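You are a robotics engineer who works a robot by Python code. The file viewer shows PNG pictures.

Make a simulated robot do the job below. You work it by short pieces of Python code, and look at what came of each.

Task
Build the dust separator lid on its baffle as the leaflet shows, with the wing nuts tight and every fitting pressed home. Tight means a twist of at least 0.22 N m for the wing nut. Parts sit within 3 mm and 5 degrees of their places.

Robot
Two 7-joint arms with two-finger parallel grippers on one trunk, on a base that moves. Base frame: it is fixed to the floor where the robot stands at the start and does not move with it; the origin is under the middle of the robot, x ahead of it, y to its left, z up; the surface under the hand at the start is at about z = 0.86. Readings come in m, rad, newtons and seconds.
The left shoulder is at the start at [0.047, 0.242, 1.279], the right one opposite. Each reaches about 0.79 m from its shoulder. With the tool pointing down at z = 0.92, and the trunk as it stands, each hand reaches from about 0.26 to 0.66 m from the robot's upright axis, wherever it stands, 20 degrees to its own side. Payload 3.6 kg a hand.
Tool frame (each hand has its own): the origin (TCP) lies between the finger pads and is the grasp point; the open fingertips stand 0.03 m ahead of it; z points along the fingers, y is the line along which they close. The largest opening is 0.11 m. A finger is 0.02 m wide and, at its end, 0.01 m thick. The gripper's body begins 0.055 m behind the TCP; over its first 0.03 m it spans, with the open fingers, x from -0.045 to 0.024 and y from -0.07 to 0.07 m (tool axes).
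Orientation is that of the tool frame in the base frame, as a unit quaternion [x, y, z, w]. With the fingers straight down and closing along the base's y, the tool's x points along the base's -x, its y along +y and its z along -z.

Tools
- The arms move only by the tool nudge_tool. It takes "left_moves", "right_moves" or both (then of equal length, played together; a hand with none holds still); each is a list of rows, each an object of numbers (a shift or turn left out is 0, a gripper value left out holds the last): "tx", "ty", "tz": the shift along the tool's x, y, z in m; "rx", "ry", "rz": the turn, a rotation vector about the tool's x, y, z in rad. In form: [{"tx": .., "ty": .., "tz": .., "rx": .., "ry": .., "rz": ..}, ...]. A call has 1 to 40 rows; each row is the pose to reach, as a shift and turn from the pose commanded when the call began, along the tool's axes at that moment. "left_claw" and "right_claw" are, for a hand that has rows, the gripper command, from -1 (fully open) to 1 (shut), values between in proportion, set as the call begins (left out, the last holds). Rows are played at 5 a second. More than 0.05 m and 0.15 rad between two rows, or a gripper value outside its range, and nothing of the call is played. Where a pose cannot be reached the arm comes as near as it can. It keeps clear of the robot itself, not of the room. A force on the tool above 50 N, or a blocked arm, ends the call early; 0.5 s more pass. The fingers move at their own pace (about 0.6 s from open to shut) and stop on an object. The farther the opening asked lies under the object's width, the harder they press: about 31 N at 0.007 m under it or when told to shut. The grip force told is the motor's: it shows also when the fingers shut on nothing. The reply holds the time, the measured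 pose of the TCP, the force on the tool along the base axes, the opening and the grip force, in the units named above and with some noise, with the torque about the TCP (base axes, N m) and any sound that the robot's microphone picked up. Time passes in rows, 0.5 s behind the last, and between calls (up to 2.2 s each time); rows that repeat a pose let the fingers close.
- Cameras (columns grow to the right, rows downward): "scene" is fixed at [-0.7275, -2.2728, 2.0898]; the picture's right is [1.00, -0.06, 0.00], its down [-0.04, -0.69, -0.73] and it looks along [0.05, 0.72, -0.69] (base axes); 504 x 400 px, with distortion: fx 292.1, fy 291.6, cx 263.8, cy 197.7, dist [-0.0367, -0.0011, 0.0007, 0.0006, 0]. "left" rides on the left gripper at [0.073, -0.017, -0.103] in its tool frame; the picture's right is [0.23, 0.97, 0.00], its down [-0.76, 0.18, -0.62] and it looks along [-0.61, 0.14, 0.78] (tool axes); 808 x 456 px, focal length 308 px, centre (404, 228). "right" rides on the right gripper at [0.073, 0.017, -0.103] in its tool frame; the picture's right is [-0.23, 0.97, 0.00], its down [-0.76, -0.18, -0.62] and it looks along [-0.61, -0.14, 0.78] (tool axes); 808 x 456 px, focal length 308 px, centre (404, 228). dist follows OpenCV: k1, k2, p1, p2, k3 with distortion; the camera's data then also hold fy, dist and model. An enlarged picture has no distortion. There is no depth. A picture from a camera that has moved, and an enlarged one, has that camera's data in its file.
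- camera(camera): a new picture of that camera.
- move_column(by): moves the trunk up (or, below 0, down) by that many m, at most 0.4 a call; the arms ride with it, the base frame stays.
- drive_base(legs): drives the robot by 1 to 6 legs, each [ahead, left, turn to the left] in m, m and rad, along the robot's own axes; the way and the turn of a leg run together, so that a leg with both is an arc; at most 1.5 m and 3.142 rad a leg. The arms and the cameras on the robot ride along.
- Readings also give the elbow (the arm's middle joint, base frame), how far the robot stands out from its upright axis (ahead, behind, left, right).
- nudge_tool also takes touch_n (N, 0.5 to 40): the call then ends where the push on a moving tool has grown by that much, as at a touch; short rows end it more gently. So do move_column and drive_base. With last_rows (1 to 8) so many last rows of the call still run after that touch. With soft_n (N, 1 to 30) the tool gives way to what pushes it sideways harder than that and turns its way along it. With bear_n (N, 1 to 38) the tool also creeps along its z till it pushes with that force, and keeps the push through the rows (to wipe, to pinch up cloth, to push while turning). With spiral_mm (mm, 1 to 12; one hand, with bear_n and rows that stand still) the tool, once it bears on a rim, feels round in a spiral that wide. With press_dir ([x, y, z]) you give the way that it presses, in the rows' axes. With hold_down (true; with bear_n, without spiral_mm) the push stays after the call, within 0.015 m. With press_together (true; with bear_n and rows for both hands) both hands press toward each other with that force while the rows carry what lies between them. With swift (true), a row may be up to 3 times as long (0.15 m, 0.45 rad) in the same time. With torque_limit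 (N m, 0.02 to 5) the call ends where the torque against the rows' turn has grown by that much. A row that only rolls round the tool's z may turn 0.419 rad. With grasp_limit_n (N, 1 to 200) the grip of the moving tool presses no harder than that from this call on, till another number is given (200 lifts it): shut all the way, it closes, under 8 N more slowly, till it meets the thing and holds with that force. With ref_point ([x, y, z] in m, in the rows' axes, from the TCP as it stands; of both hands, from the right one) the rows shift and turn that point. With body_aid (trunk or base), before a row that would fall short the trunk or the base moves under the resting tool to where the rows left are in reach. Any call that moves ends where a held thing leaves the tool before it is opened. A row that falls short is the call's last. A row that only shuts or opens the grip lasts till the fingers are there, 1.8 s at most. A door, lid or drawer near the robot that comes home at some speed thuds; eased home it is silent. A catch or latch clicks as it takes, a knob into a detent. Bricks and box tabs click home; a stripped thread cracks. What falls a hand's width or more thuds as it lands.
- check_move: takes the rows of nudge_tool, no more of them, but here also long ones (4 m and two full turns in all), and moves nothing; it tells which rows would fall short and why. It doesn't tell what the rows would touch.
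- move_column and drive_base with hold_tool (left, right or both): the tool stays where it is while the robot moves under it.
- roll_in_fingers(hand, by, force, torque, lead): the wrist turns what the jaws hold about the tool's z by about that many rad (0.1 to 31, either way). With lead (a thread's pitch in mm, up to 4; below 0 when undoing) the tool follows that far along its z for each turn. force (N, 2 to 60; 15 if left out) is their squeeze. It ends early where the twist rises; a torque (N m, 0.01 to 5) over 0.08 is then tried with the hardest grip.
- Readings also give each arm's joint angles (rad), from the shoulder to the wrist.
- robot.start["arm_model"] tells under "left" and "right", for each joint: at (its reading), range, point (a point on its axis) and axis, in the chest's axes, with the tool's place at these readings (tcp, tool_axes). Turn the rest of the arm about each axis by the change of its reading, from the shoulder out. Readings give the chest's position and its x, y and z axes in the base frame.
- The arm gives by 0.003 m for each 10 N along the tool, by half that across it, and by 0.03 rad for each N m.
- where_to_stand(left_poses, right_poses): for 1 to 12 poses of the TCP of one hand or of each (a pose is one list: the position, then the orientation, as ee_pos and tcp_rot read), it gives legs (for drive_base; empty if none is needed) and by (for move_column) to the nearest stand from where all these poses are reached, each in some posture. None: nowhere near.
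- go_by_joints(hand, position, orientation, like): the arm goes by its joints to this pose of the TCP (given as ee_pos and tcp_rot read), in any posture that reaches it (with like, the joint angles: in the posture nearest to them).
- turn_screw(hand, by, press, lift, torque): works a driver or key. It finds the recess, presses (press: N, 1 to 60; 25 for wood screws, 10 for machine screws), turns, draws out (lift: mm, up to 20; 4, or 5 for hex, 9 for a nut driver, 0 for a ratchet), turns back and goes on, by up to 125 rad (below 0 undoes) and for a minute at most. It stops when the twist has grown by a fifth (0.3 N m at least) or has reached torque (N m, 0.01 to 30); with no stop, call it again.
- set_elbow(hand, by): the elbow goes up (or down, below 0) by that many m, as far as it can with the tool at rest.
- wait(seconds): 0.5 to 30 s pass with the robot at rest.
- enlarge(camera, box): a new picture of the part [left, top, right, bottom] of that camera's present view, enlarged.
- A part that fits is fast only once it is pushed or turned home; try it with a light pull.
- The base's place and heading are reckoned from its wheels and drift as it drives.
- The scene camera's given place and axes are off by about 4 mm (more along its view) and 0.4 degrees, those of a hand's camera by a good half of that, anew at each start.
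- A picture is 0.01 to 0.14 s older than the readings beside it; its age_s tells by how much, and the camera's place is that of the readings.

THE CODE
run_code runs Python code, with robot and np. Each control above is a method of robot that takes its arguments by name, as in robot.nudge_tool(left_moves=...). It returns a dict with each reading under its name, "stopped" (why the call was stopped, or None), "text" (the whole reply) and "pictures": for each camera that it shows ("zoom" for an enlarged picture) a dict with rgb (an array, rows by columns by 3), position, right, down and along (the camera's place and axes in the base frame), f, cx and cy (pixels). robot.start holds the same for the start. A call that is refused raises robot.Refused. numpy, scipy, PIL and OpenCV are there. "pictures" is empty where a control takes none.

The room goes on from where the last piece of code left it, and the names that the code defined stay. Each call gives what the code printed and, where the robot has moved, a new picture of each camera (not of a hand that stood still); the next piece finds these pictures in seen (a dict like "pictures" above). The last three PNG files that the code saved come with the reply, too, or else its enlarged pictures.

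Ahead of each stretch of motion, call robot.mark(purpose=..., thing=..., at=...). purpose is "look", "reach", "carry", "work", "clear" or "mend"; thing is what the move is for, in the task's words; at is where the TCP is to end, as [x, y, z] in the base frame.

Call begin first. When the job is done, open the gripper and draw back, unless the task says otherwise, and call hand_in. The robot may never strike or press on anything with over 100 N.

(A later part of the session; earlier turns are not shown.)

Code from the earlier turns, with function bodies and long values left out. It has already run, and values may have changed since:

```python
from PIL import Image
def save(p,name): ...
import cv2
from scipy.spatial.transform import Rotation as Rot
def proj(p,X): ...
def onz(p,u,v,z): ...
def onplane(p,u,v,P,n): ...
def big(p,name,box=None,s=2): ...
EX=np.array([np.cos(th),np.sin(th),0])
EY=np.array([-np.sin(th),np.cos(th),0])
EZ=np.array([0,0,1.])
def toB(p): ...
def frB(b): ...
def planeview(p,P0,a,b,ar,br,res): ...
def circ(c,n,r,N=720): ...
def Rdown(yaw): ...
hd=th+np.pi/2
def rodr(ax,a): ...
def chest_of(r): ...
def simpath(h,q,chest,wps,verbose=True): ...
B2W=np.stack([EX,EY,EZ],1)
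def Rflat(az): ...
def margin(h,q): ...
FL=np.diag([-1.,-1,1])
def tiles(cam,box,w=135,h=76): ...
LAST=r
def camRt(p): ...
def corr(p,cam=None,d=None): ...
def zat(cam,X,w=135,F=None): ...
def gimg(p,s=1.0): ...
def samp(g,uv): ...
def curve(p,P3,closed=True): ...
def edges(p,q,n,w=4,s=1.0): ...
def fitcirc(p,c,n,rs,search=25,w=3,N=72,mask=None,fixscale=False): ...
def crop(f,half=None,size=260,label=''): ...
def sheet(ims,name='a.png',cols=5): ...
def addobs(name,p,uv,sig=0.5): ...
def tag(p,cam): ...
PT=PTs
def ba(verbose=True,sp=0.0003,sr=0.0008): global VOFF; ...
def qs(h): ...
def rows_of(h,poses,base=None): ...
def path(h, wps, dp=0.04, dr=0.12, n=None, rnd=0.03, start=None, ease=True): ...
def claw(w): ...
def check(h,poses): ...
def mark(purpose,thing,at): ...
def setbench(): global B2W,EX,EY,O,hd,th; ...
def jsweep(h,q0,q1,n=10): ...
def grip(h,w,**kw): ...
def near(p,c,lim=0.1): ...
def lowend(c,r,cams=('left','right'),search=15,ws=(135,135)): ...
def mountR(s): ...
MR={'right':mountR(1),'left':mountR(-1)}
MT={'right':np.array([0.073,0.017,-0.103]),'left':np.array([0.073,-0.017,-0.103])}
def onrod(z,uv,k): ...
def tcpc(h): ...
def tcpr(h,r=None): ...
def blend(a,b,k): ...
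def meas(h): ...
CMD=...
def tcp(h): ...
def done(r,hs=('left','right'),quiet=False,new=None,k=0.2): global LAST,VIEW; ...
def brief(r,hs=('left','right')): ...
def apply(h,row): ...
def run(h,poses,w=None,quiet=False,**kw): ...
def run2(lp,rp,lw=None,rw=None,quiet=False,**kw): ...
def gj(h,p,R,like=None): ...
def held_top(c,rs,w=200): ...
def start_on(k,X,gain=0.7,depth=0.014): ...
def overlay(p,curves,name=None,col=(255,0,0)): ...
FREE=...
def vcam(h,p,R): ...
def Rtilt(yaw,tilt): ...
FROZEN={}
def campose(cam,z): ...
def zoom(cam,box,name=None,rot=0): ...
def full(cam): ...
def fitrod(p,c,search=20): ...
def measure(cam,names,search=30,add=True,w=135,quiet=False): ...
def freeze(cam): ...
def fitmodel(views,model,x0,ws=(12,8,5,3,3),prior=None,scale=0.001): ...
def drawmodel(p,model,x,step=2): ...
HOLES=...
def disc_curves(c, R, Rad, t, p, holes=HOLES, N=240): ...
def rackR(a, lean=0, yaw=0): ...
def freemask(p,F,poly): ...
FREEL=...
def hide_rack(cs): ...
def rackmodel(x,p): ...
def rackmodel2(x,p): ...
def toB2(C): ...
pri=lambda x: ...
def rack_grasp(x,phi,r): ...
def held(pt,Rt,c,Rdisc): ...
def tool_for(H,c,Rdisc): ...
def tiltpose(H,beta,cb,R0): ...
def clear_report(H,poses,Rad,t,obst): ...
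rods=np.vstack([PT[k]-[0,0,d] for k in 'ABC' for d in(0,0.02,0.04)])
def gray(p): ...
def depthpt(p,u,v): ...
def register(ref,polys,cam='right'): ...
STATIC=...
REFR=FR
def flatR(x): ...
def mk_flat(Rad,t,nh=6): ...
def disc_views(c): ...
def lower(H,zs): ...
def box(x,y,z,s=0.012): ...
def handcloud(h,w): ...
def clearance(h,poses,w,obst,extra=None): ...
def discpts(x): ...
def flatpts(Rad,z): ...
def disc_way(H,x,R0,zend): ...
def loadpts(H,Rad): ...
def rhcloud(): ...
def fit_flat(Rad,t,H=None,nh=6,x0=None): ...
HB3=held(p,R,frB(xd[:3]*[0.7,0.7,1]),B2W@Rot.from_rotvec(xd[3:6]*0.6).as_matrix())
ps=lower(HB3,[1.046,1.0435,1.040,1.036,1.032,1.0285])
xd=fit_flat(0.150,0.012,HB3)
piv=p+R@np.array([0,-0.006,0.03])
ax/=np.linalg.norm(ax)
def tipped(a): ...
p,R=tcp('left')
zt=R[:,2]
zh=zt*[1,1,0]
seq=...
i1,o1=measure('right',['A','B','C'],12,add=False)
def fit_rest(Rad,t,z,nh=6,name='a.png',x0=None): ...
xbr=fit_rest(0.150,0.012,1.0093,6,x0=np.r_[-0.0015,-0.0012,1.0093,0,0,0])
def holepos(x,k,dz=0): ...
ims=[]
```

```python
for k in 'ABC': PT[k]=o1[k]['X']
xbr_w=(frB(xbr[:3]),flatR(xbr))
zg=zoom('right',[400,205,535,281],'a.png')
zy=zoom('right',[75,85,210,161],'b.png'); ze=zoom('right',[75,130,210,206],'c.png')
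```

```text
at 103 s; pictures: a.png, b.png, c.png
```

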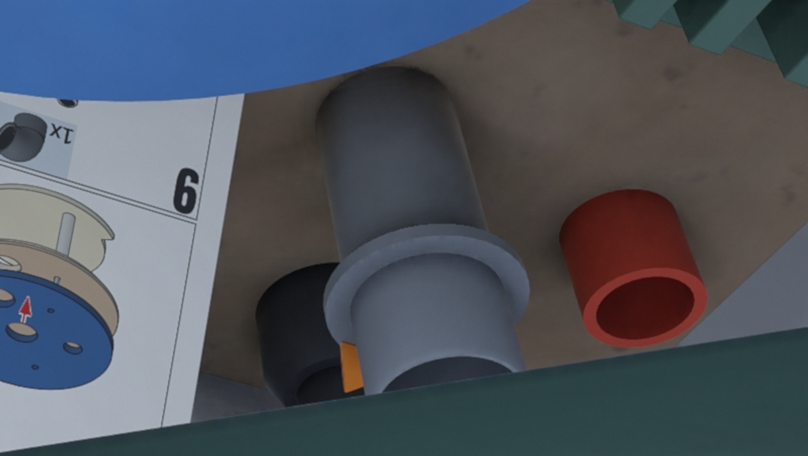

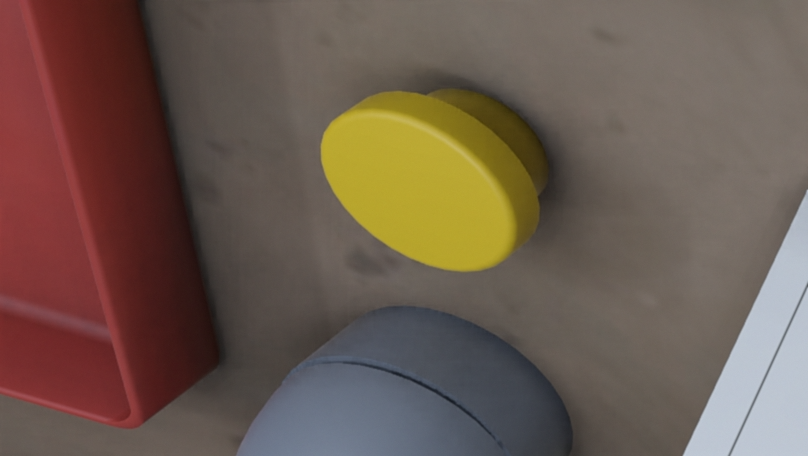

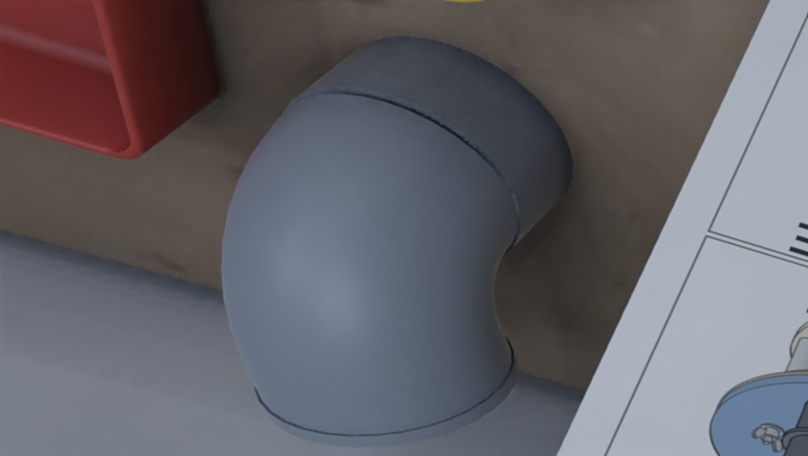

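```python
ZB=0.860
def sil(p,c,r,z0,z1,n=24,ax=EZ):
    d=p['position']-c; d=d-(d@ax)*ax; D=np.linalg.norm(d); d/=D; t=np.cross(ax,d); k=r/D; out=[]
    for s in(1,-1):
        e=c+r*(k*d+s*np.sqrt(1-k*k)*t); out.append((e+np.linspace(z0,z1,n)[:,None]*ax,np.ones(n,bool)))
    return out
def arc(p,c,r,side=0,N=90,ax=EZ):
    C=circ(c,ax,r,N); d=p['position']-c; d=d-(d@ax)*ax; d/=np.linalg.norm(d); s=((C-c)@d)/r
    return (C,np.ones(N,bool) if side==0 else (s*side>0.15))
def greymodel(x,p):
    c=np.r_[x[:2],ZB]
    return [arc(p,c,x[2],1)]+sil(p,c,x[2],0.003,0.06)+[arc(p,c+[0,0,x[3]],x[4],1),arc(p,c+[0,0,x[3]],x[5],1),arc(p,c+[0,0,x[3]-x[6]],x[4],1)]+sil(p,c,x[5],x[3]+0.003,x[3]+0.025)
zg['mask']=freemask(zg,None,FREE)
c0=onz(zg,388,112,ZB); print(c0,toB(c0), onplane(zg,430,298,c0,np.cross(EZ,np.cross(c0-zg['position'],EZ))))
xgp,st,sd=fitmodel([zg],greymodel,np.r_[c0[:2],0.025,0.092,0.0325,0.025,0.005],ws=(14,8,5,3,3)); print(xgp,toB(np.r_[xgp[:2],ZB]),st,sd)
Image.fromarray(drawmodel(zg,greymodel,xgp,1)).save('a.png')
```

```text
[ 0.7176 -0.1944  0.86  ] [-0.2198  0.2237  0.86  ] [ 0.7179 -0.1949  0.9484]
[ 0.721  -0.1946  0.0251  0.0886  0.0331  0.025   0.005 ] [-0.2202  0.227   0.86  ] {0: (33, 0.85), 1: (15, 1.0), 2: (24, 1.0), 3: (39, 0.95), 4: (41, 1.0), 5: (39, 1.0), 6: (17, 0.88), 7: (10, 0.9)} [0.0002 0.0002 0.0001 0.0003 0.0001 0.0001 0.0001]
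at 103 s; pictures: a.png
```

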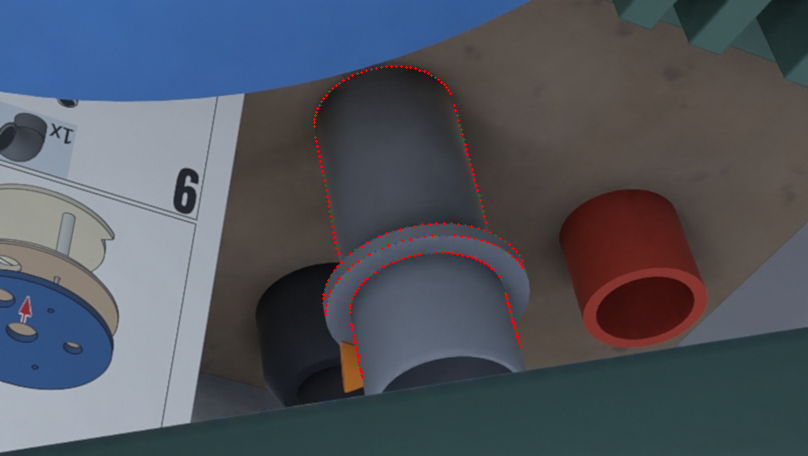

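```python
def Rview(az,pitch): return Rflat(np.radians(az))@FL@Rot.from_euler('x',np.radians(pitch)).as_matrix()
tp=np.array([PT[k] for k in 'ABC']+[PT[k]-[0,0,0.02] for k in 'ABC']+[PT[k]+[0,0,0.02] for k in 'ABC'])
ch=chest_of(LAST)
for b,az,pt in [((-0.19,-0.14,1.10),225,10),((-0.19,-0.14,1.10),225,14),((-0.19,-0.15,1.11),226,14),((-0.20,-0.14,1.12),224,16)]:
    R=Rview(az,pt); v=vcam('left',frB(b),R); uv=proj(v,tp)
    print(b,az,pt,'z',(B2W.T@R[:,2]).round(2),'cam',toB(v['position']).round(3),[round(cv2.pointPolygonTest(FREEL,tuple(map(float,u)),True)) for u in uv],uv[:3].round().tolist())
    H=toB2(frB(b)+np.vstack(handcloud('left',0.11))@R.T); print('   dist to rod axes',[np.linalg.norm(H[:,:2]-toB(PT[k])[:2],axis=1).min().round(3) for k in 'ABC'],'minz',H[:,2].min().round(3))
    simpath('left',qs('left'),ch,[('v',frB(b),R)])
```

```text
(-0.19, -0.14, 1.1) 225 10 z [ 0.7   0.7  -0.17] cam [-0.315 -0.162  1.101] [58, 5, 98, 40, -2, 86, 73, 11, 109] [[348.0, 186.0], [383.0, 5.0], [385.0, 105.0]]
   dist to rod axes [np.float64(0.172), np.float64(0.181), np.float64(0.284)] minz 1.03
v        err 0.000 marg 0.20 q [ 0.66  1.   -0.99  2.31  0.81 -0.32 -1.21] elbow [-0.53 -0.48  1.12] wrist [-0.32 -0.27  1.13]
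(-0.19, -0.14, 1.1) 225 14 z [ 0.69  0.69 -0.24] cam [-0.315 -0.162  1.108] [70, 10, 109, 53, 3, 101, 73, 16, 113] [[360.0, 188.0], [401.0, 10.0], [401.0, 109.0]]
   dist to rod axes [np.float64(0.168), np.float64(0.177), np.float64(0.28)] minz 1.03
v        err 0.000 marg 0.18 q [ 0.72  1.   -1.01  2.33  0.87 -0.42 -1.17] elbow [-0.53 -0.47  1.13] wrist [-0.32 -0.27  1.15]
(-0.19, -0.15, 1.11) 226 14 z [ 0.67  0.7  -0.24] cam [-0.315 -0.174  1.118] [64, 2, 104, 47, -4, 97, 79, 9, 109] [[354.0, 180.0], [393.0, 2.0], [396.0, 104.0]]
   dist to rod axes [np.float64(0.17), np.float64(0.185), np.float64(0.286)] minz 1.04
v        err 0.000 marg 0.12 q [ 0.64  1.01 -0.92  2.39  0.87 -0.5  -1.13] elbow [-0.53 -0.48  1.12] wrist [-0.32 -0.28  1.16]
(-0.2, -0.14, 1.12) 224 16 z [ 0.69  0.67 -0.28] cam [-0.325 -0.16   1.132] [62, 10, 106, 46, 4, 98, 77, 16, 110] [[352.0, 182.0], [390.0, 10.0], [397.0, 106.0]]
   dist to rod axes [np.float64(0.176), np.float64(0.18), np.float64(0.287)] minz 1.049
v        err 0.000 marg 0.17 q [ 0.88  1.07 -1.1   2.35  1.   -0.43 -1.18] elbow [-0.54 -0.47  1.16] wrist [-0.33 -0.27  1.17]
at 103 s; pictures: none, as the robot has not moved
```

```python
LV=(frB((-0.20,-0.125,1.11)),Rview(221,13))
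hc=holepos(xbr,'c')+B2W@[0.0005,0.0005,0]; Rh=Rdown(hd+np.radians(45)); gH=np.r_[hc[:2],1.0128]
rp=path('right',[(gH+[0,0,0.075],Rh),(gH,Rh)],dp=0.028); p,R=tcp('left')
lp=path('left',[(p-0.015*R[:,2]+[0,0,0.01],R),LV],n=len(rp)-2)
del FROZEN['right']
mark('reach','centre hole of the lid',gH)
run2(lp,rp+[rp[-1]],lw=0.09,rw=0.014)
i2,o2=measure('left',['A','B','C'],30,add=False); sheet(i2,'a.png')
z=zoom('right',[290,70,520,230]); f=fitcirc(z,hc,EZ,[0.0256],20,N=180); print('hole - tcp',(onz(z,*f['uv'],hc[2])-tcp('right')[0])@B2W*1000,f['r'],f['inl']); overlay(z,[circ(onz(z,*f['uv'],hc[2]),EZ,0.0256,60)],'b.png');
```

```text
left pos [ 0.3708 -0.1533  1.11  ] B [-0.1999 -0.1251  1.11  ] -cmd [-0.1 -0.1 -0. ] [-2.  4. -2.] F [0.2, -0.5, 0.1] M [-0.02, -0.05, 0.01] w 0.0899 grip 0.0 q [ 1.05  1.06 -1.34  2.24  1.08 -0.2  -1.38]
right pos [ 0.4584 -0.3704  1.0141] B [-0.0014 -0.0009  1.0141] -cmd [ 0.2 -0.2  1. ] [-2.  2. -3.] F [-0.5, -0.2, -0.7] M [0.0, -0.01, 0.02] w 0.0136 grip 0.1 q [ 1.29  0.53 -1.29  1.63  1.97 -2.07  1.23]
t 105.2 stopped None 
left A px [25.5 19.8] r [3.] inl 0.24 d mm [ -3.05 -24.66]
left B px [ 8.2 -3.8] r [3.] inl 0.92 d mm [ 2.5  -3.26]
left C px [-30.  -10.2] r [3.] inl 0.18 d mm [-8.63 33.83]
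hole - tcp [-0.6391 -0.7285 -3.6891] [0.0257] 0.49444444444444446
at 105 s; pictures: scene, right, left, a.png, b.png
```

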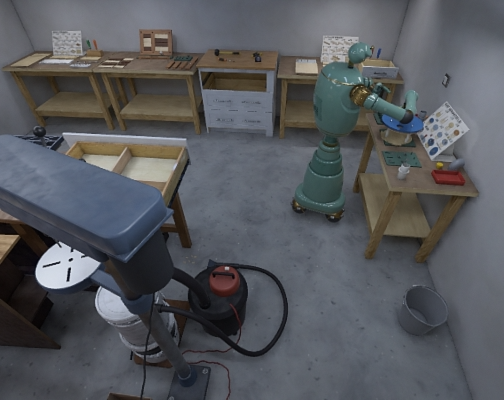

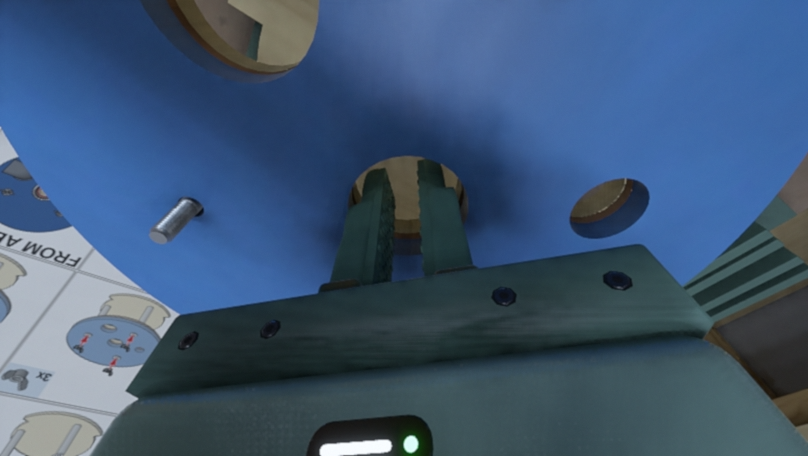

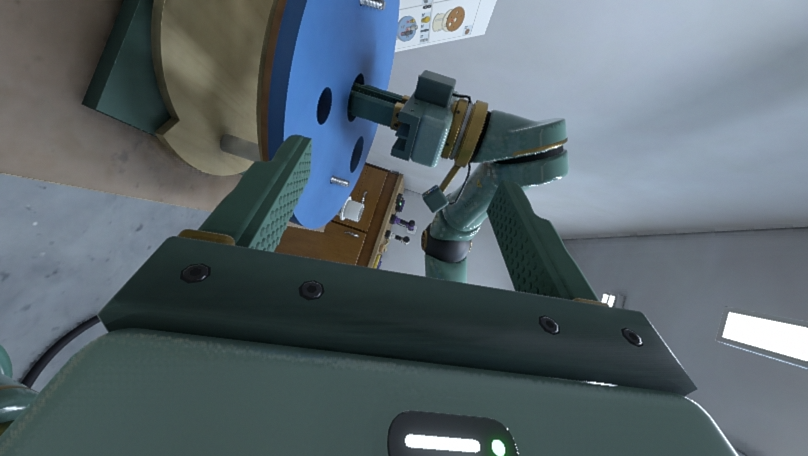

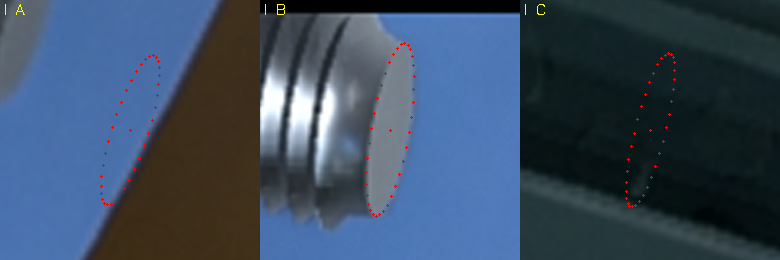

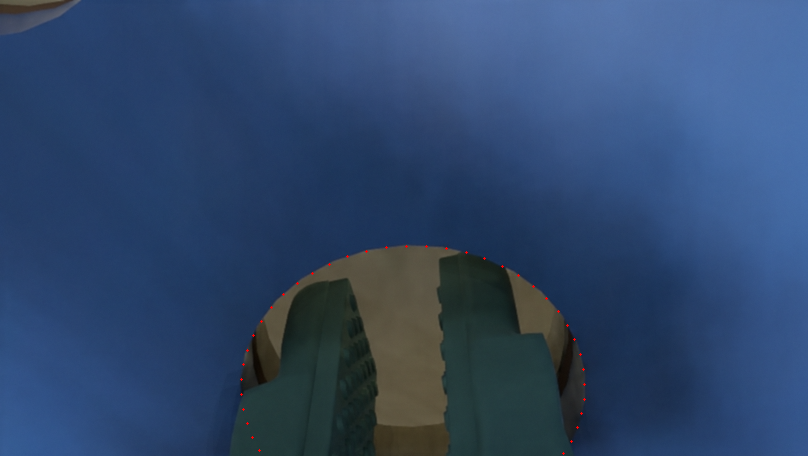

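```python
zl=zoom('left',[300,62,435,138],'a.png',90)
p,R=tcp('right'); overlay(zl,[circ(hc,EZ,0.0256,60),p+np.array([[x,y,z] for x in(-0.01,0.01) for y in(0.017,0.0215) for z in(0,-0.01)])@R.T],'b.png');
i1,o1=measure('right',['C'],20,add=False)
```

```text
right C px [ 3.5 -3.2] r [3.] inl 0.64 d mm [-0.37  0.23]
at 105 s; pictures: a.png, b.png
```

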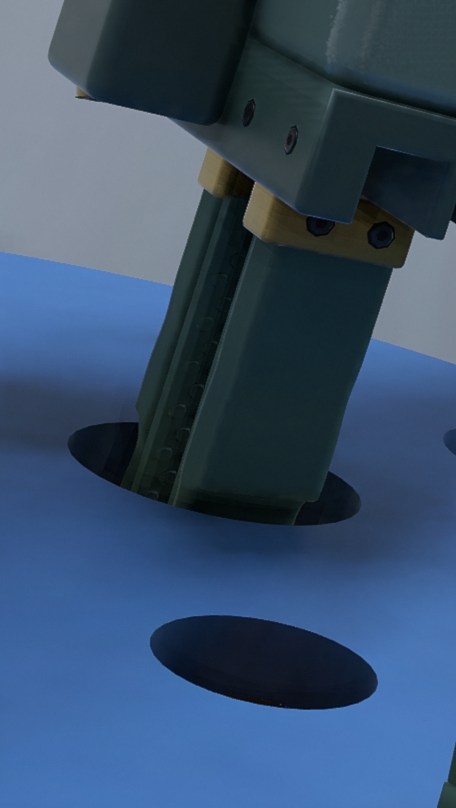

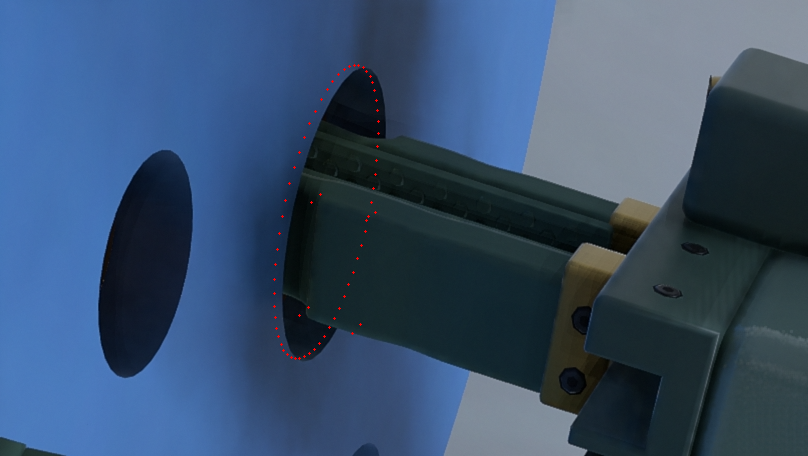

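```python
def layers(keys=('pl',),x=None):
    for k in keys:
        c=holepos(x,k); hr=0.0156 if k=='pl' else 0.0256; z=zat('right',c,200); f0=fitcirc(z,c,EZ,[hr],20,N=180,fixscale=True); c=onz(z,*f0['uv'],c[2])
        out=[]
        for dz in (-0.012,-0.017,-0.029):
            cw=c+[0,0,dz]; far=near(z,cw,0.5); f=fitcirc(z,cw,EZ,[hr],3,N=180,mask=lambda V:far(-V),fixscale=True); out.append((((onz(z,*f['uv'],cw[2])-cw)@B2W*1000)[:2].round(2).tolist(),round(f['inl'],2)))
        print(k,'top',toB(c),round(f0['inl'],2),out)
    return z
z0=layers(('pl',),xbr)
mark('work','centre hole of the lid',tcp('right')[0])
run('right',[dict(tz=0.0)]*2,w=0.032)
z1=layers(('pl',),xbr)
Image.fromarray(np.vstack([z0['rgb'],z1['rgb']]).astype(np.uint8)).save('a.png')
```

```text
pl top [-0.0741 -0.0474  1.0095] 0.71 [([-0.13, -0.07], 0.92), ([-0.15, 0.03], 0.98), ([0.38, 0.34], 0.47)]
right pos [ 0.4587 -0.3699  1.0137] B [-0.0019 -0.0008  1.0137] -cmd [0.4 0.2 0.5] [-2.  2. -2.] F [-0.3, 1.5, -0.3] M [-0.04, -0.05, 0.01] w 0.0305 grip 0.0 q [ 1.29  0.53 -1.29  1.63  1.97 -2.07  1.23]
t 106.0 stopped None 
pl top [-0.0738 -0.0468  1.0095] 0.72 [([-0.17, -0.06], 0.88), ([-0.22, 0.03], 0.97), ([0.1, 0.01], 0.52)]
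at 106 s; pictures: scene, right, a.png
```

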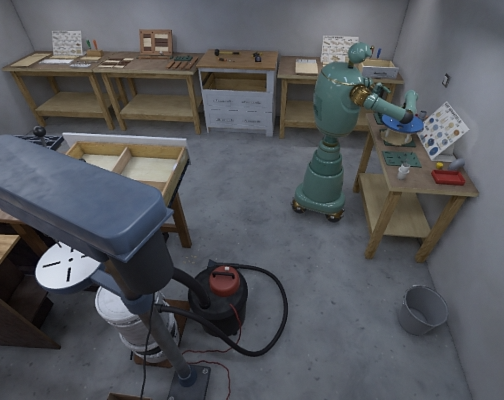

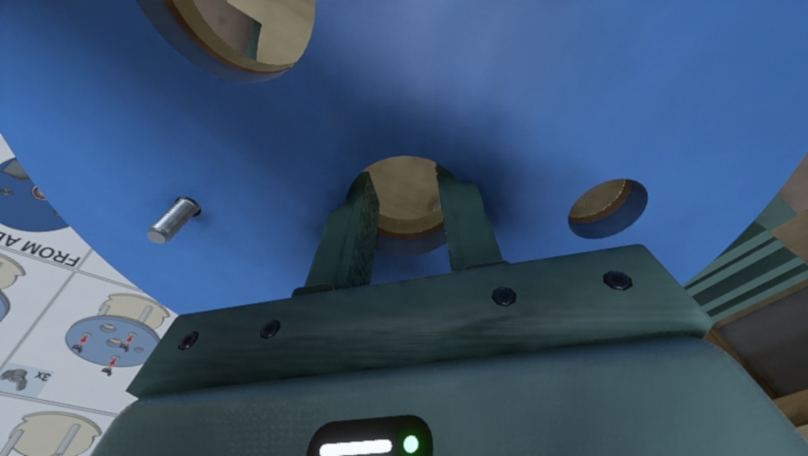

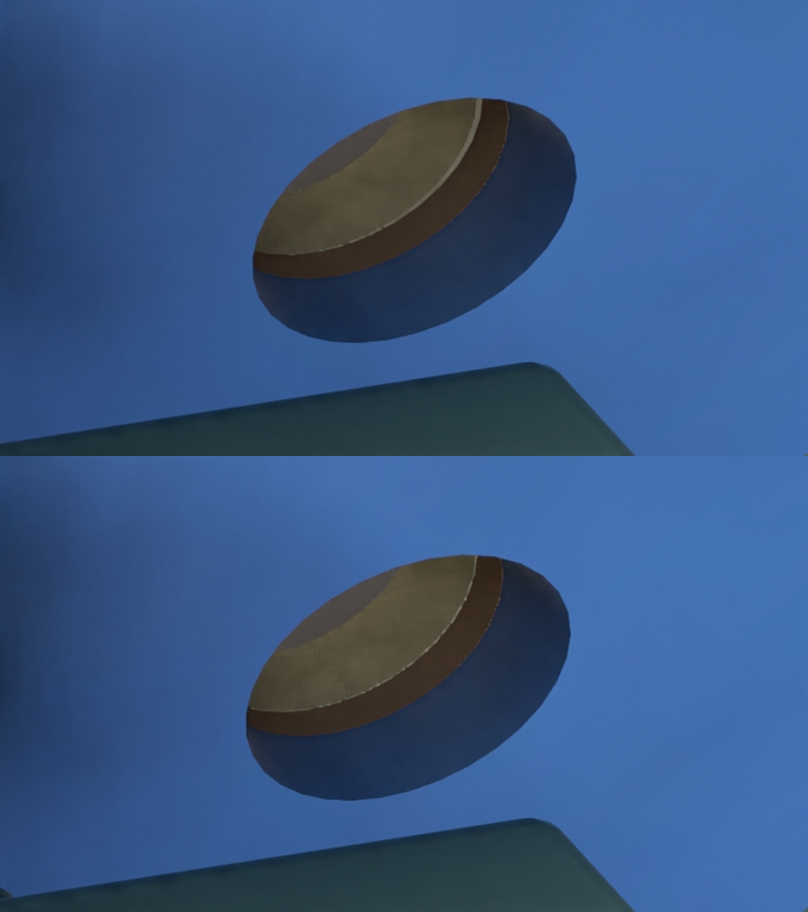

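```python
lidpts=np.vstack([flatpts(0.15,1.009),flatpts(0.15,0.993),flatpts(0.137,0.981),rods])
for yw in (-15,-8,0,8):
    R=Rdown(hd+np.radians(yw)); print(yw,end=' '); clearance('right',[(PT['w1']+[0,0,0.028+d],R) for d in np.arange(0,0.15,0.01)],0.034,dict(lid=lidpts))
Rw=Rdown(hd+np.radians(-5)); p,R=tcp('right'); hov=PT['w1']+[0,0,0.085]
ps=path('right',[(p+[0,0,0.07],R),(frB((0.2,-0.075,1.09)),Rw),(hov+[0,0,0.09],Rw),(hov,Rw)],dp=0.035)
clearance('right',ps[3:],0.024,dict(lid=lidpts)); check('right',ps)
mark('reach','washer',hov)
run('right',[(p,R)]*2+ps,w=0.024)
i1,o1=measure('right',['w1','w3','n1','n2','n3'],20,w=160)
F=full('right'); c=frB((0.285,-0.04,0.868))
Image.fromarray(planeview(F,c,EX,EY,(-0.11,0.11),(-0.11,0.11),0.0003)).save('b.png'); sheet(i1)
```

```text
-15 lid: fingers 0.063@4 body 0.026@4
-8 lid: fingers 0.063@4 body 0.022@1
0 lid: fingers 0.063@4 body 0.017@1
8 lid: fingers 0.063@4 body 0.014@1
lid: fingers 0.046@0 body 0.020@11
check: every row is in reach
right pos [ 0.3342 -0.5862  0.9538] B [ 0.2328 -0.0856  0.9538] -cmd [-1.1 -0.4 -0.8] [0. 1. 7.] F [0.5, -0.4, -0.6] M [0.0, 0.02, -0.02] w 0.0236 grip 0.0 q [ 1.14  1.33 -1.46  2.15  1.72 -1.57  1.67]
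t 110.0 stopped None 
right w1 px [ 4.6 -1. ] r [12.    4.35] inl 1.00 d mm [0.16 0.57]
right w3 px [13.  -6.5] r [12.28  4.19] inl 0.09 d mm [-0.28  2.74]
right n1 px [2.  0.2] r [8.01 4.31] inl 0.82 d mm [0.18 0.26]
right n2 px [ 3.8 -0.7] r [8.15 4.42] inl 0.19 d mm [0.15 0.53]
right n3 px [ 1.5 -1.6] r [8.01 4.36] inl 0.85 d mm [-0.15  0.4 ]
at 110 s; pictures: scene, right, b.png, a.png
```

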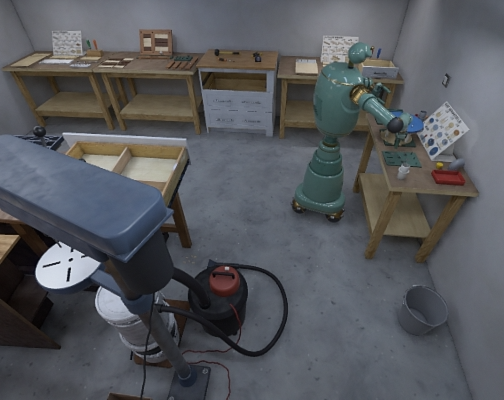

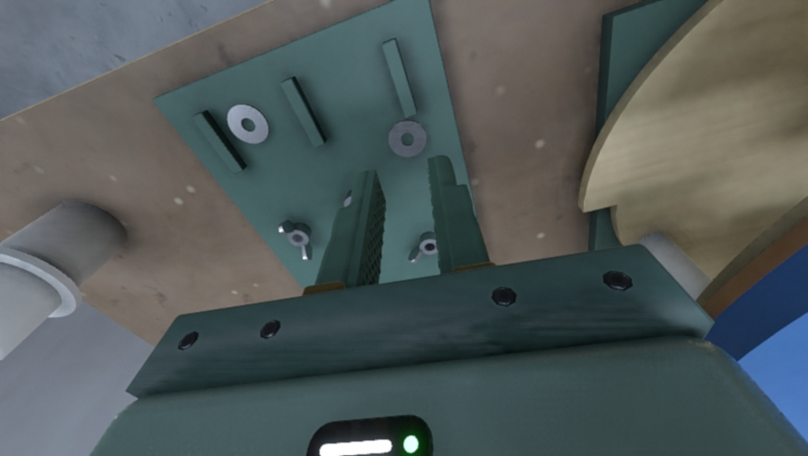

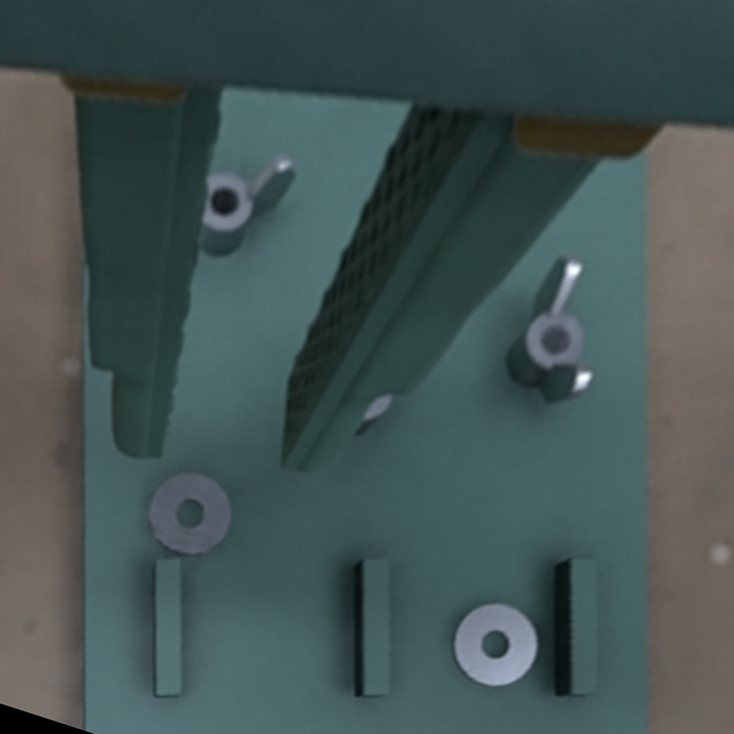

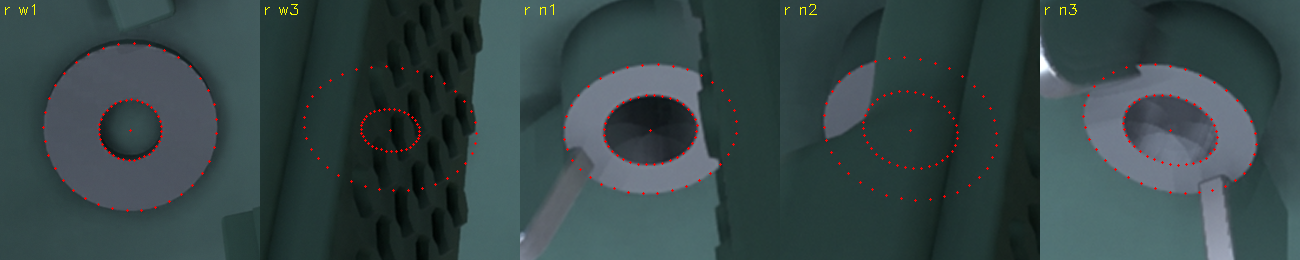

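```python
w=o1['w1']['X']; ZT=0.868
g=np.r_[w[:2],ZT+0.03+0.004]
mark('reach','washer',g-[0,0,0.004])
run('right',path('right',[(g,Rw)],dp=0.02),w=0.034)
i1,o1=measure('right',['w1'],20,w=160,add=False)
p,R=tcp('right'); e=o1['w1']['X']-meas('right')[0]; e[2]=0; print(e)
r=run('right',[(p+e*0.7+[0,0,-0.001*i],R) for i in range(1,9)],touch_n=2.5)
zz=zoom('right',[320,110,490,206],'a.png')
```

```text
right pos [ 0.3358 -0.5844  0.9009] B [ 0.2308 -0.0844  0.9009] -cmd [ 0.   0.6 -0.9] [ 2.  0. -1.] F [0.3, 0.7, -0.5] M [0.03, 0.01, 0.03] w 0.0338 grip 0.0 q [ 1.04  1.26 -1.5   2.05  1.57 -1.44  1.64]
t 111.3 stopped None 
right w1 px [-0.8 -9.5] r [12.08  4.37] inl 1.00 d mm [-0.97  0.44]
[-0.0011 -0.0009  0.    ]
right pos [ 0.3353 -0.5858  0.8985] B [ 0.2322 -0.0846  0.8985] -cmd [0. 0. 0.] [0. 0. 0.] F [-1.4, 0.0, 1.2] M [-0.05, 0.02, -0.03] w 0.0338 grip 0.0 q [ 1.03  1.25 -1.5   2.05  1.56 -1.43  1.63]
t 113.0 stopped stopped in row 6 (right hand): the force on the tool changed by as much as was asked; the commanded pose now lies on the row's line, as far along as the tool got ["stopped in row 6 (right hand): the force on the tool changed by as much as was asked; the commanded pose now lies on the row's line, as far along as the tool got"]
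at 113 s; pictures: scene, right, a.png
```

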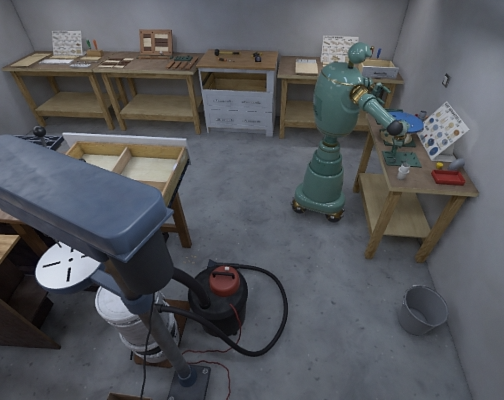

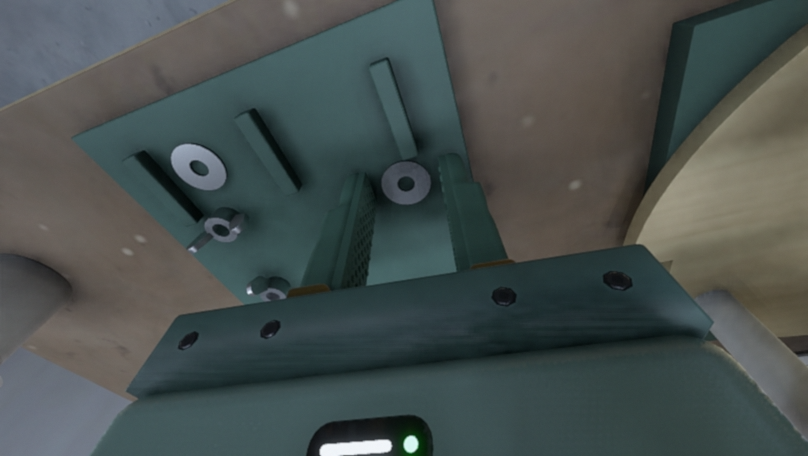

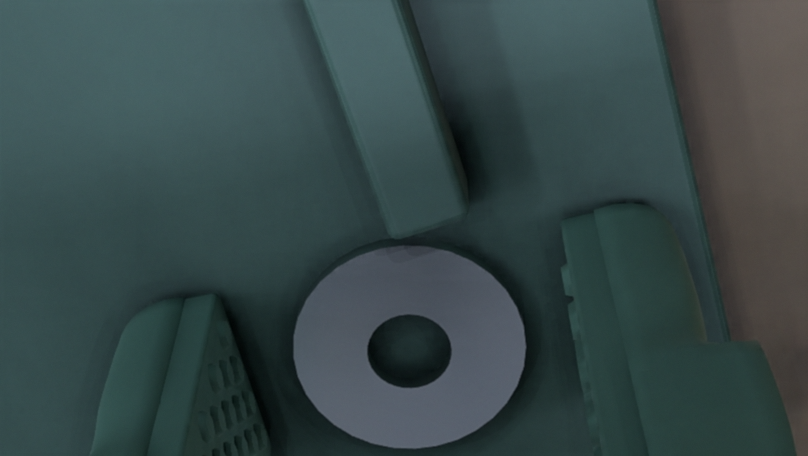

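```python
ZTOUCH=meas('right')[0][2]; CMD['right']=(CMD['right'][0],blend(CMD['right'],(CMD['right'][0],Rw),0.7)[1])
grip('right',0.0,grasp_limit_n=10)
def in_hand(c_tool,rs,w=135,name=None,free=True,search=15):
    # pose of a ring held in the right hand, in tool axes (camera-fixed, so free of pose noise)
    z=zoom('right',[405-w/2,183-w*0.282,405+w/2,183+w*0.282]); z['raw']=(MR['right'],MT['right']); z=corr(z)
    f=fitcirc(z,c_tool,EZ,rs,search); c=onz(z,*f['uv'],c_tool[2])
    def model(x,p):
        n=np.array([x[3],x[4],1.0]); return [(circ(x[:3],n,r,90),np.ones(90,bool)) for r in rs]
    x0=np.r_[c,0,0]; x,st,sd=fitmodel([z],model,x0,ws=(6,4,3),prior=lambda x:(x-x0)/np.r_[0.002,0.002,0.002,0.1,0.1])
    print('in hand mm',(x[:3]*1000).round(2),'tilt deg',np.degrees(x[3:]).round(1),st)
    if name: Image.fromarray(drawmodel(z,model,x)).save(name)
    return x,z
WR=[0.01203,0.00433]
xh,_=in_hand(np.array([0,0,0.0285]),WR,name='a.png')
p,R=tcp('right'); mark('carry','washer',p+[0,0,0.05])
run('right',path('right',[(p+[0,0,0.05],Rw)],dp=0.02))
xh,_=in_hand(xh[:3],WR,name='b.png')
```

```text
right pos [ 0.3364 -0.5853  0.8981] B [ 0.2315 -0.0837  0.8981] -cmd [ 0.9  0.4 -0.3] [1. 2. 0.] F [0.0, 0.0, 1.4] M [-0.04, 0.0, -0.02] w 0.0232 grip 9.5 q [ 1.03  1.25 -1.5   2.05  1.56 -1.43  1.63]
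t 114.0 stopped None 
in hand mm [ 0.04  0.17 28.37] tilt deg [0.1 0. ] {0: (81, 0.9), 1: (90, 1.0)}
right pos [ 0.3372 -0.5862  0.9479] B [ 0.2323 -0.0828  0.9479] -cmd [ 1.3 -0.4 -0.4] [ 1.  2. -2.] F [0.6, -0.2, -0.5] M [0.02, 0.0, -0.02] w 0.0232 grip 9.5 q [ 1.12  1.32 -1.45  2.14  1.7  -1.57  1.68]
t 115.3 stopped None 
in hand mm [-0.25  0.11 28.88] tilt deg [-0.2  0. ] {0: (80, 0.9), 1: (90, 0.84)}
at 115 s; pictures: scene, right, a.png, b.png
```

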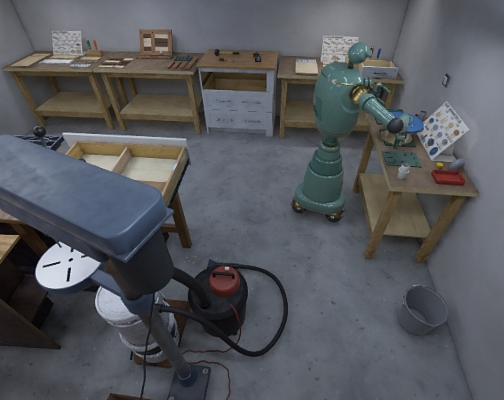

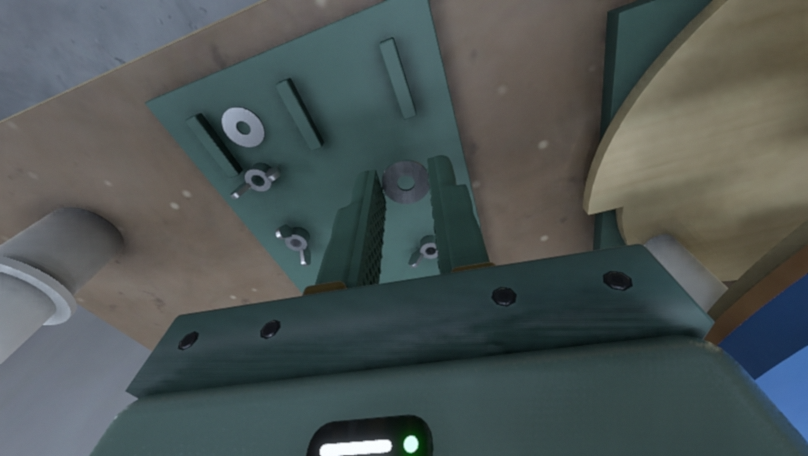

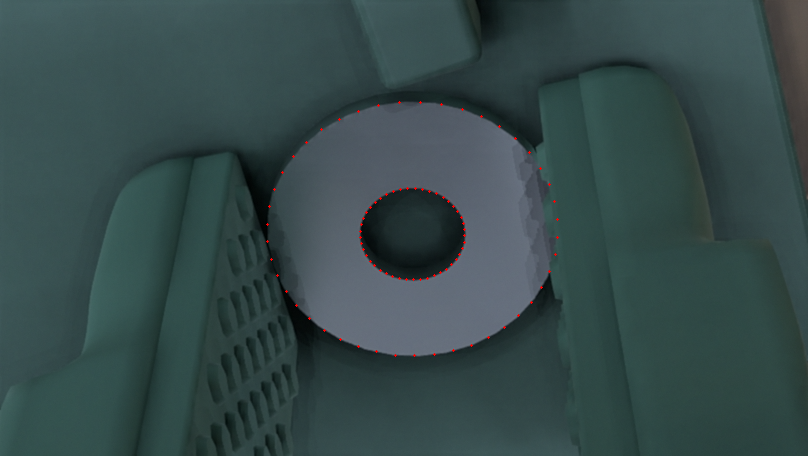

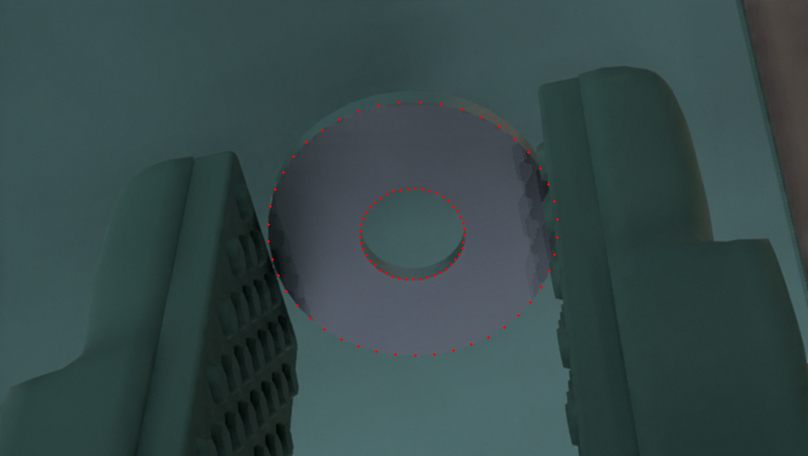

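```python
YAW={'A':np.radians(7),'B':np.radians(35),'C':np.radians(22)}
def carry_to(k,xh,below,gap,thing,R=None):
    # below: depth of the part's underside under its measured top face
    R=Rdown(hd+YAW[k]) if R is None else R; p,R0=tcp('right'); tgt=PT[k]+[0,0,gap+below]-R@xh[:3]
    zc=tgt[2]+0.022; d=(p-tgt)*[1,1,0]; d/=np.linalg.norm(d)
    ps=path('right',[(np.r_[p[:2],zc-0.005],R0),(np.r_[(tgt+0.025*d)[:2],zc],R),(tgt,R)],dp=0.035,rnd=0.025)
    clearance('right',ps[:-3],0.024,dict(lid=lidpts))
    mark('carry',thing,tgt); return run('right',ps+[ps[-1]])
carry_to('A',xh,0.002,0.003,'washer')
xh,zh=in_hand(xh[:3],WR,name='a.png')
zl=zat('left',PT['A']); save(zl,'b.png')
```

```text
lid: fingers 0.044@6 body 0.023@0
right pos [ 0.3661 -0.3722  1.0642] B [ 0.0165 -0.0915  1.0642] -cmd [-0.2 -0.8  0.2] [ 1. -3.  2.] F [0.0, -0.3, 0.2] M [-0.02, -0.02, 0.01] w 0.0232 grip 9.3 q [ 1.49  0.67 -1.45  2.06  2.14 -2.02  2.2 ]
t 118.3 stopped None 
in hand mm [-0.21  0.12 28.81] tilt deg [-0.2 -0. ] {0: (84, 0.9), 1: (90, 0.96)}
at 118 s; pictures: scene, right, a.png, b.png
```

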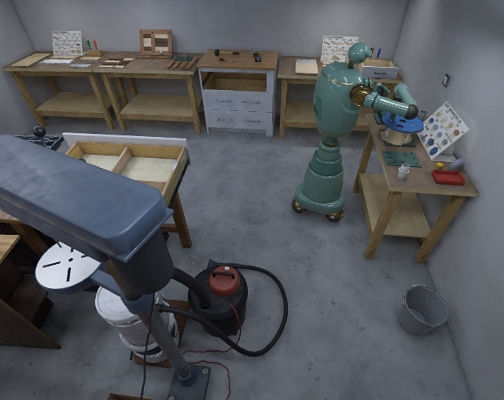

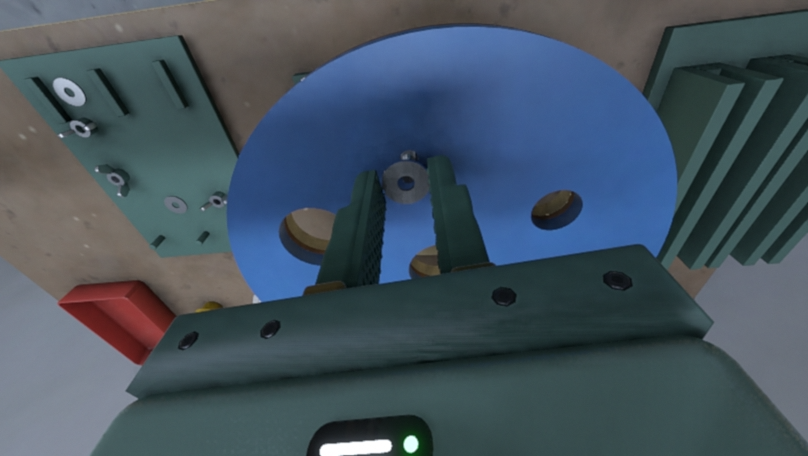

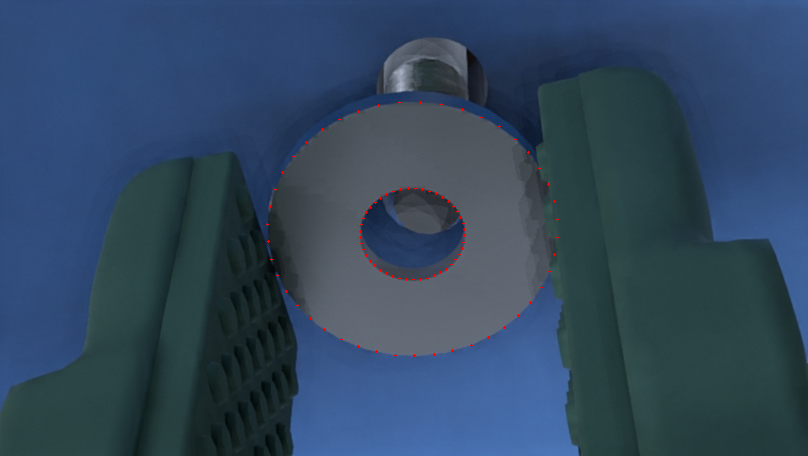

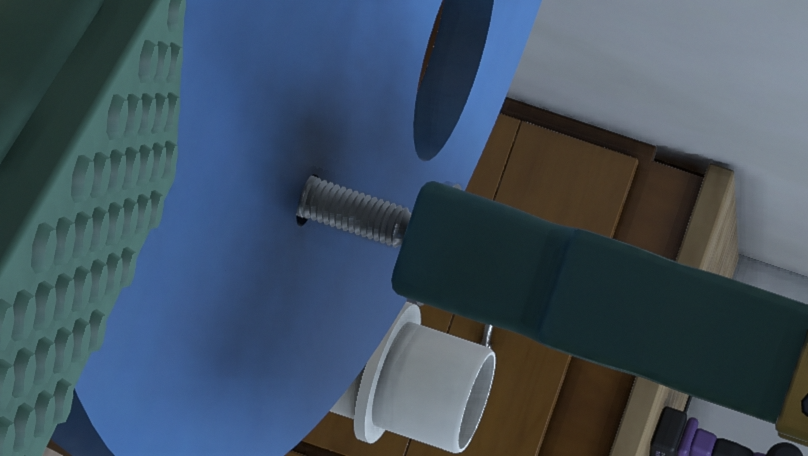

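```python
def rod_through(zh,xh,k,rin,below,name='a.png',guess=None):
    zt=meas('right')[0][2]*0.6+tcp('right')[0][2]*0.4-PT[k][2]
    H,W=zh['rgb'].shape[:2]; m=np.ones((H,W),np.uint8)
    for dz in(0,below):
        a=np.zeros((H,W),np.uint8); cv2.fillPoly(a,[proj(zh,circ(xh[:3]+[0,0,dz],EZ,rin,60)).round().astype(np.int32)],1); m&=a
    m=cv2.erode(m,np.ones((7,7),np.uint8)).astype(bool); g=gimg(zh,1.2); best=[]
    for dx in np.arange(-0.003,0.00301,0.0001):
        for dy in np.arange(-0.003,0.00301,0.0001):
            c=np.array([xh[0]+dx,xh[1]+dy,zt]); s=0
            for r,dz,far in((0.003,0,0),(0.004,0.001,1)):
                q,n=curve(zh,circ(c+[0,0,dz],EZ,r,40)); ok=m[q[:,1].astype(int),q[:,0].astype(int)]
                if far: ok&=np.abs(n[:,0])>0.8
                if ok.any(): s+=np.sqrt(np.linalg.norm(samp(g,q[ok]+1.5*n[ok])-samp(g,q[ok]-1.5*n[ok]),axis=-1)).sum()-2.0*ok.sum()
            best.append((s,dx,dy))
    s,dx,dy=max(best); c=np.array([xh[0]+dx,xh[1]+dy,zt]); print('rod - hole in tool mm',round(dx*1000,2),round(dy*1000,2),'gap',round((zt-xh[2]-below)*1000,1),'score',round(s,1))
    im=overlay(zh,[circ(c,EZ,0.003,30)]+[circ(c+[0,0,0.0206],EZ,0.004,30)]); Image.fromarray(im[20:340,260:560]).resize((900,960),Image.BICUBIC).save(name)
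    return np.array([dx,dy,0]),zt-xh[2]-below
e,gap=rod_through(zh,xh,'A',0.00433,0.002)
```

```text
rod - hole in tool mm -0.3 1.4 gap 3.2 score 64.8
at 118 s; pictures: a.png
```

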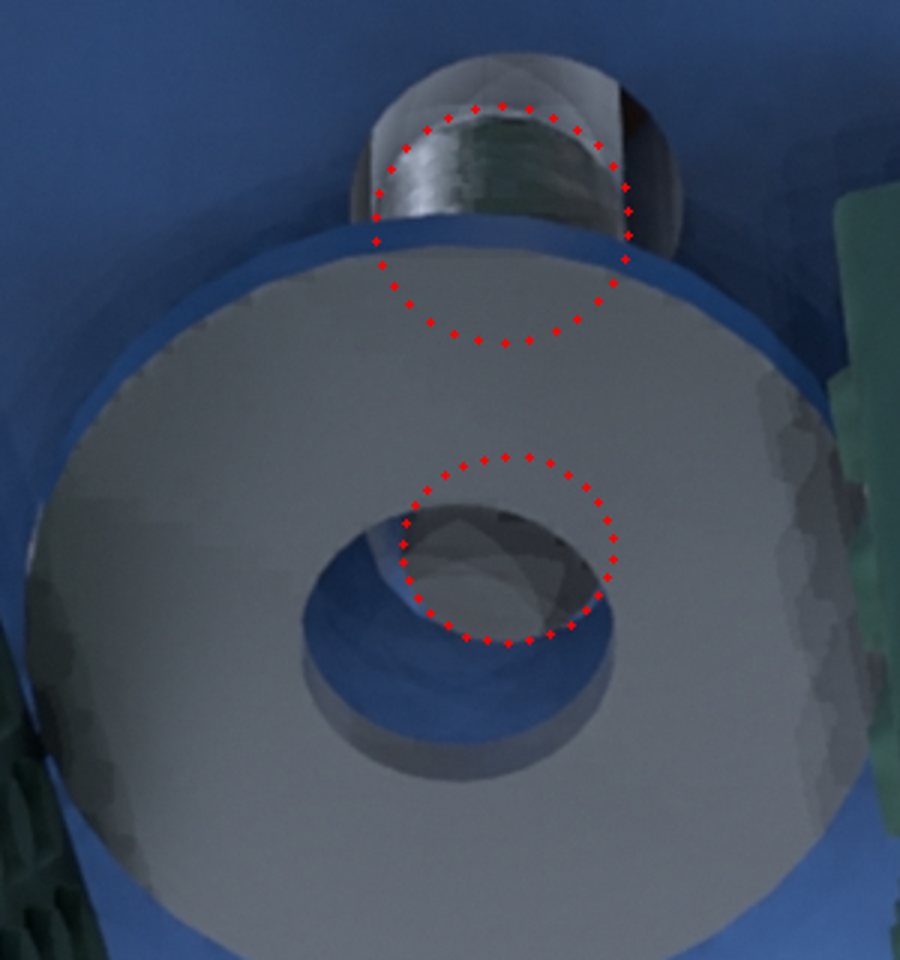

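```python
mark('carry','washer',PT['A']+[0,0,0.012])
run('right',[dict(tx=-0.0007,ty=0.0012,tz=0.0015),dict(tx=-0.0007,ty=0.0012,tz=0.002)])
xh,zh=in_hand(xh[:3],WR); e,gap=rod_through(zh,xh,'A',0.00433,0.002)
zl=zat('left',PT['A']); big(zl,'b.png',(280,140,520,330),4)
```

```text
right pos [ 0.3665 -0.3713  1.0623] B [ 0.0155 -0.0913  1.0623] -cmd [-0.4 -0.8  0.3] [ 2. -2.  1.] F [-0.6, 0.3, 0.7] M [0.0, 0.03, -0.02] w 0.0232 grip 9.4 q [ 1.49  0.66 -1.45  2.05  2.13 -2.02  2.2 ]
t 118.9 stopped None 
in hand mm [-0.36  0.07 29.08] tilt deg [-0.5  0. ] {0: (84, 0.93), 1: (85, 0.93)}
rod - hole in tool mm 0.8 0.2 gap 1.1 score 78.1
at 119 s; pictures: scene, a.png, b.png
```

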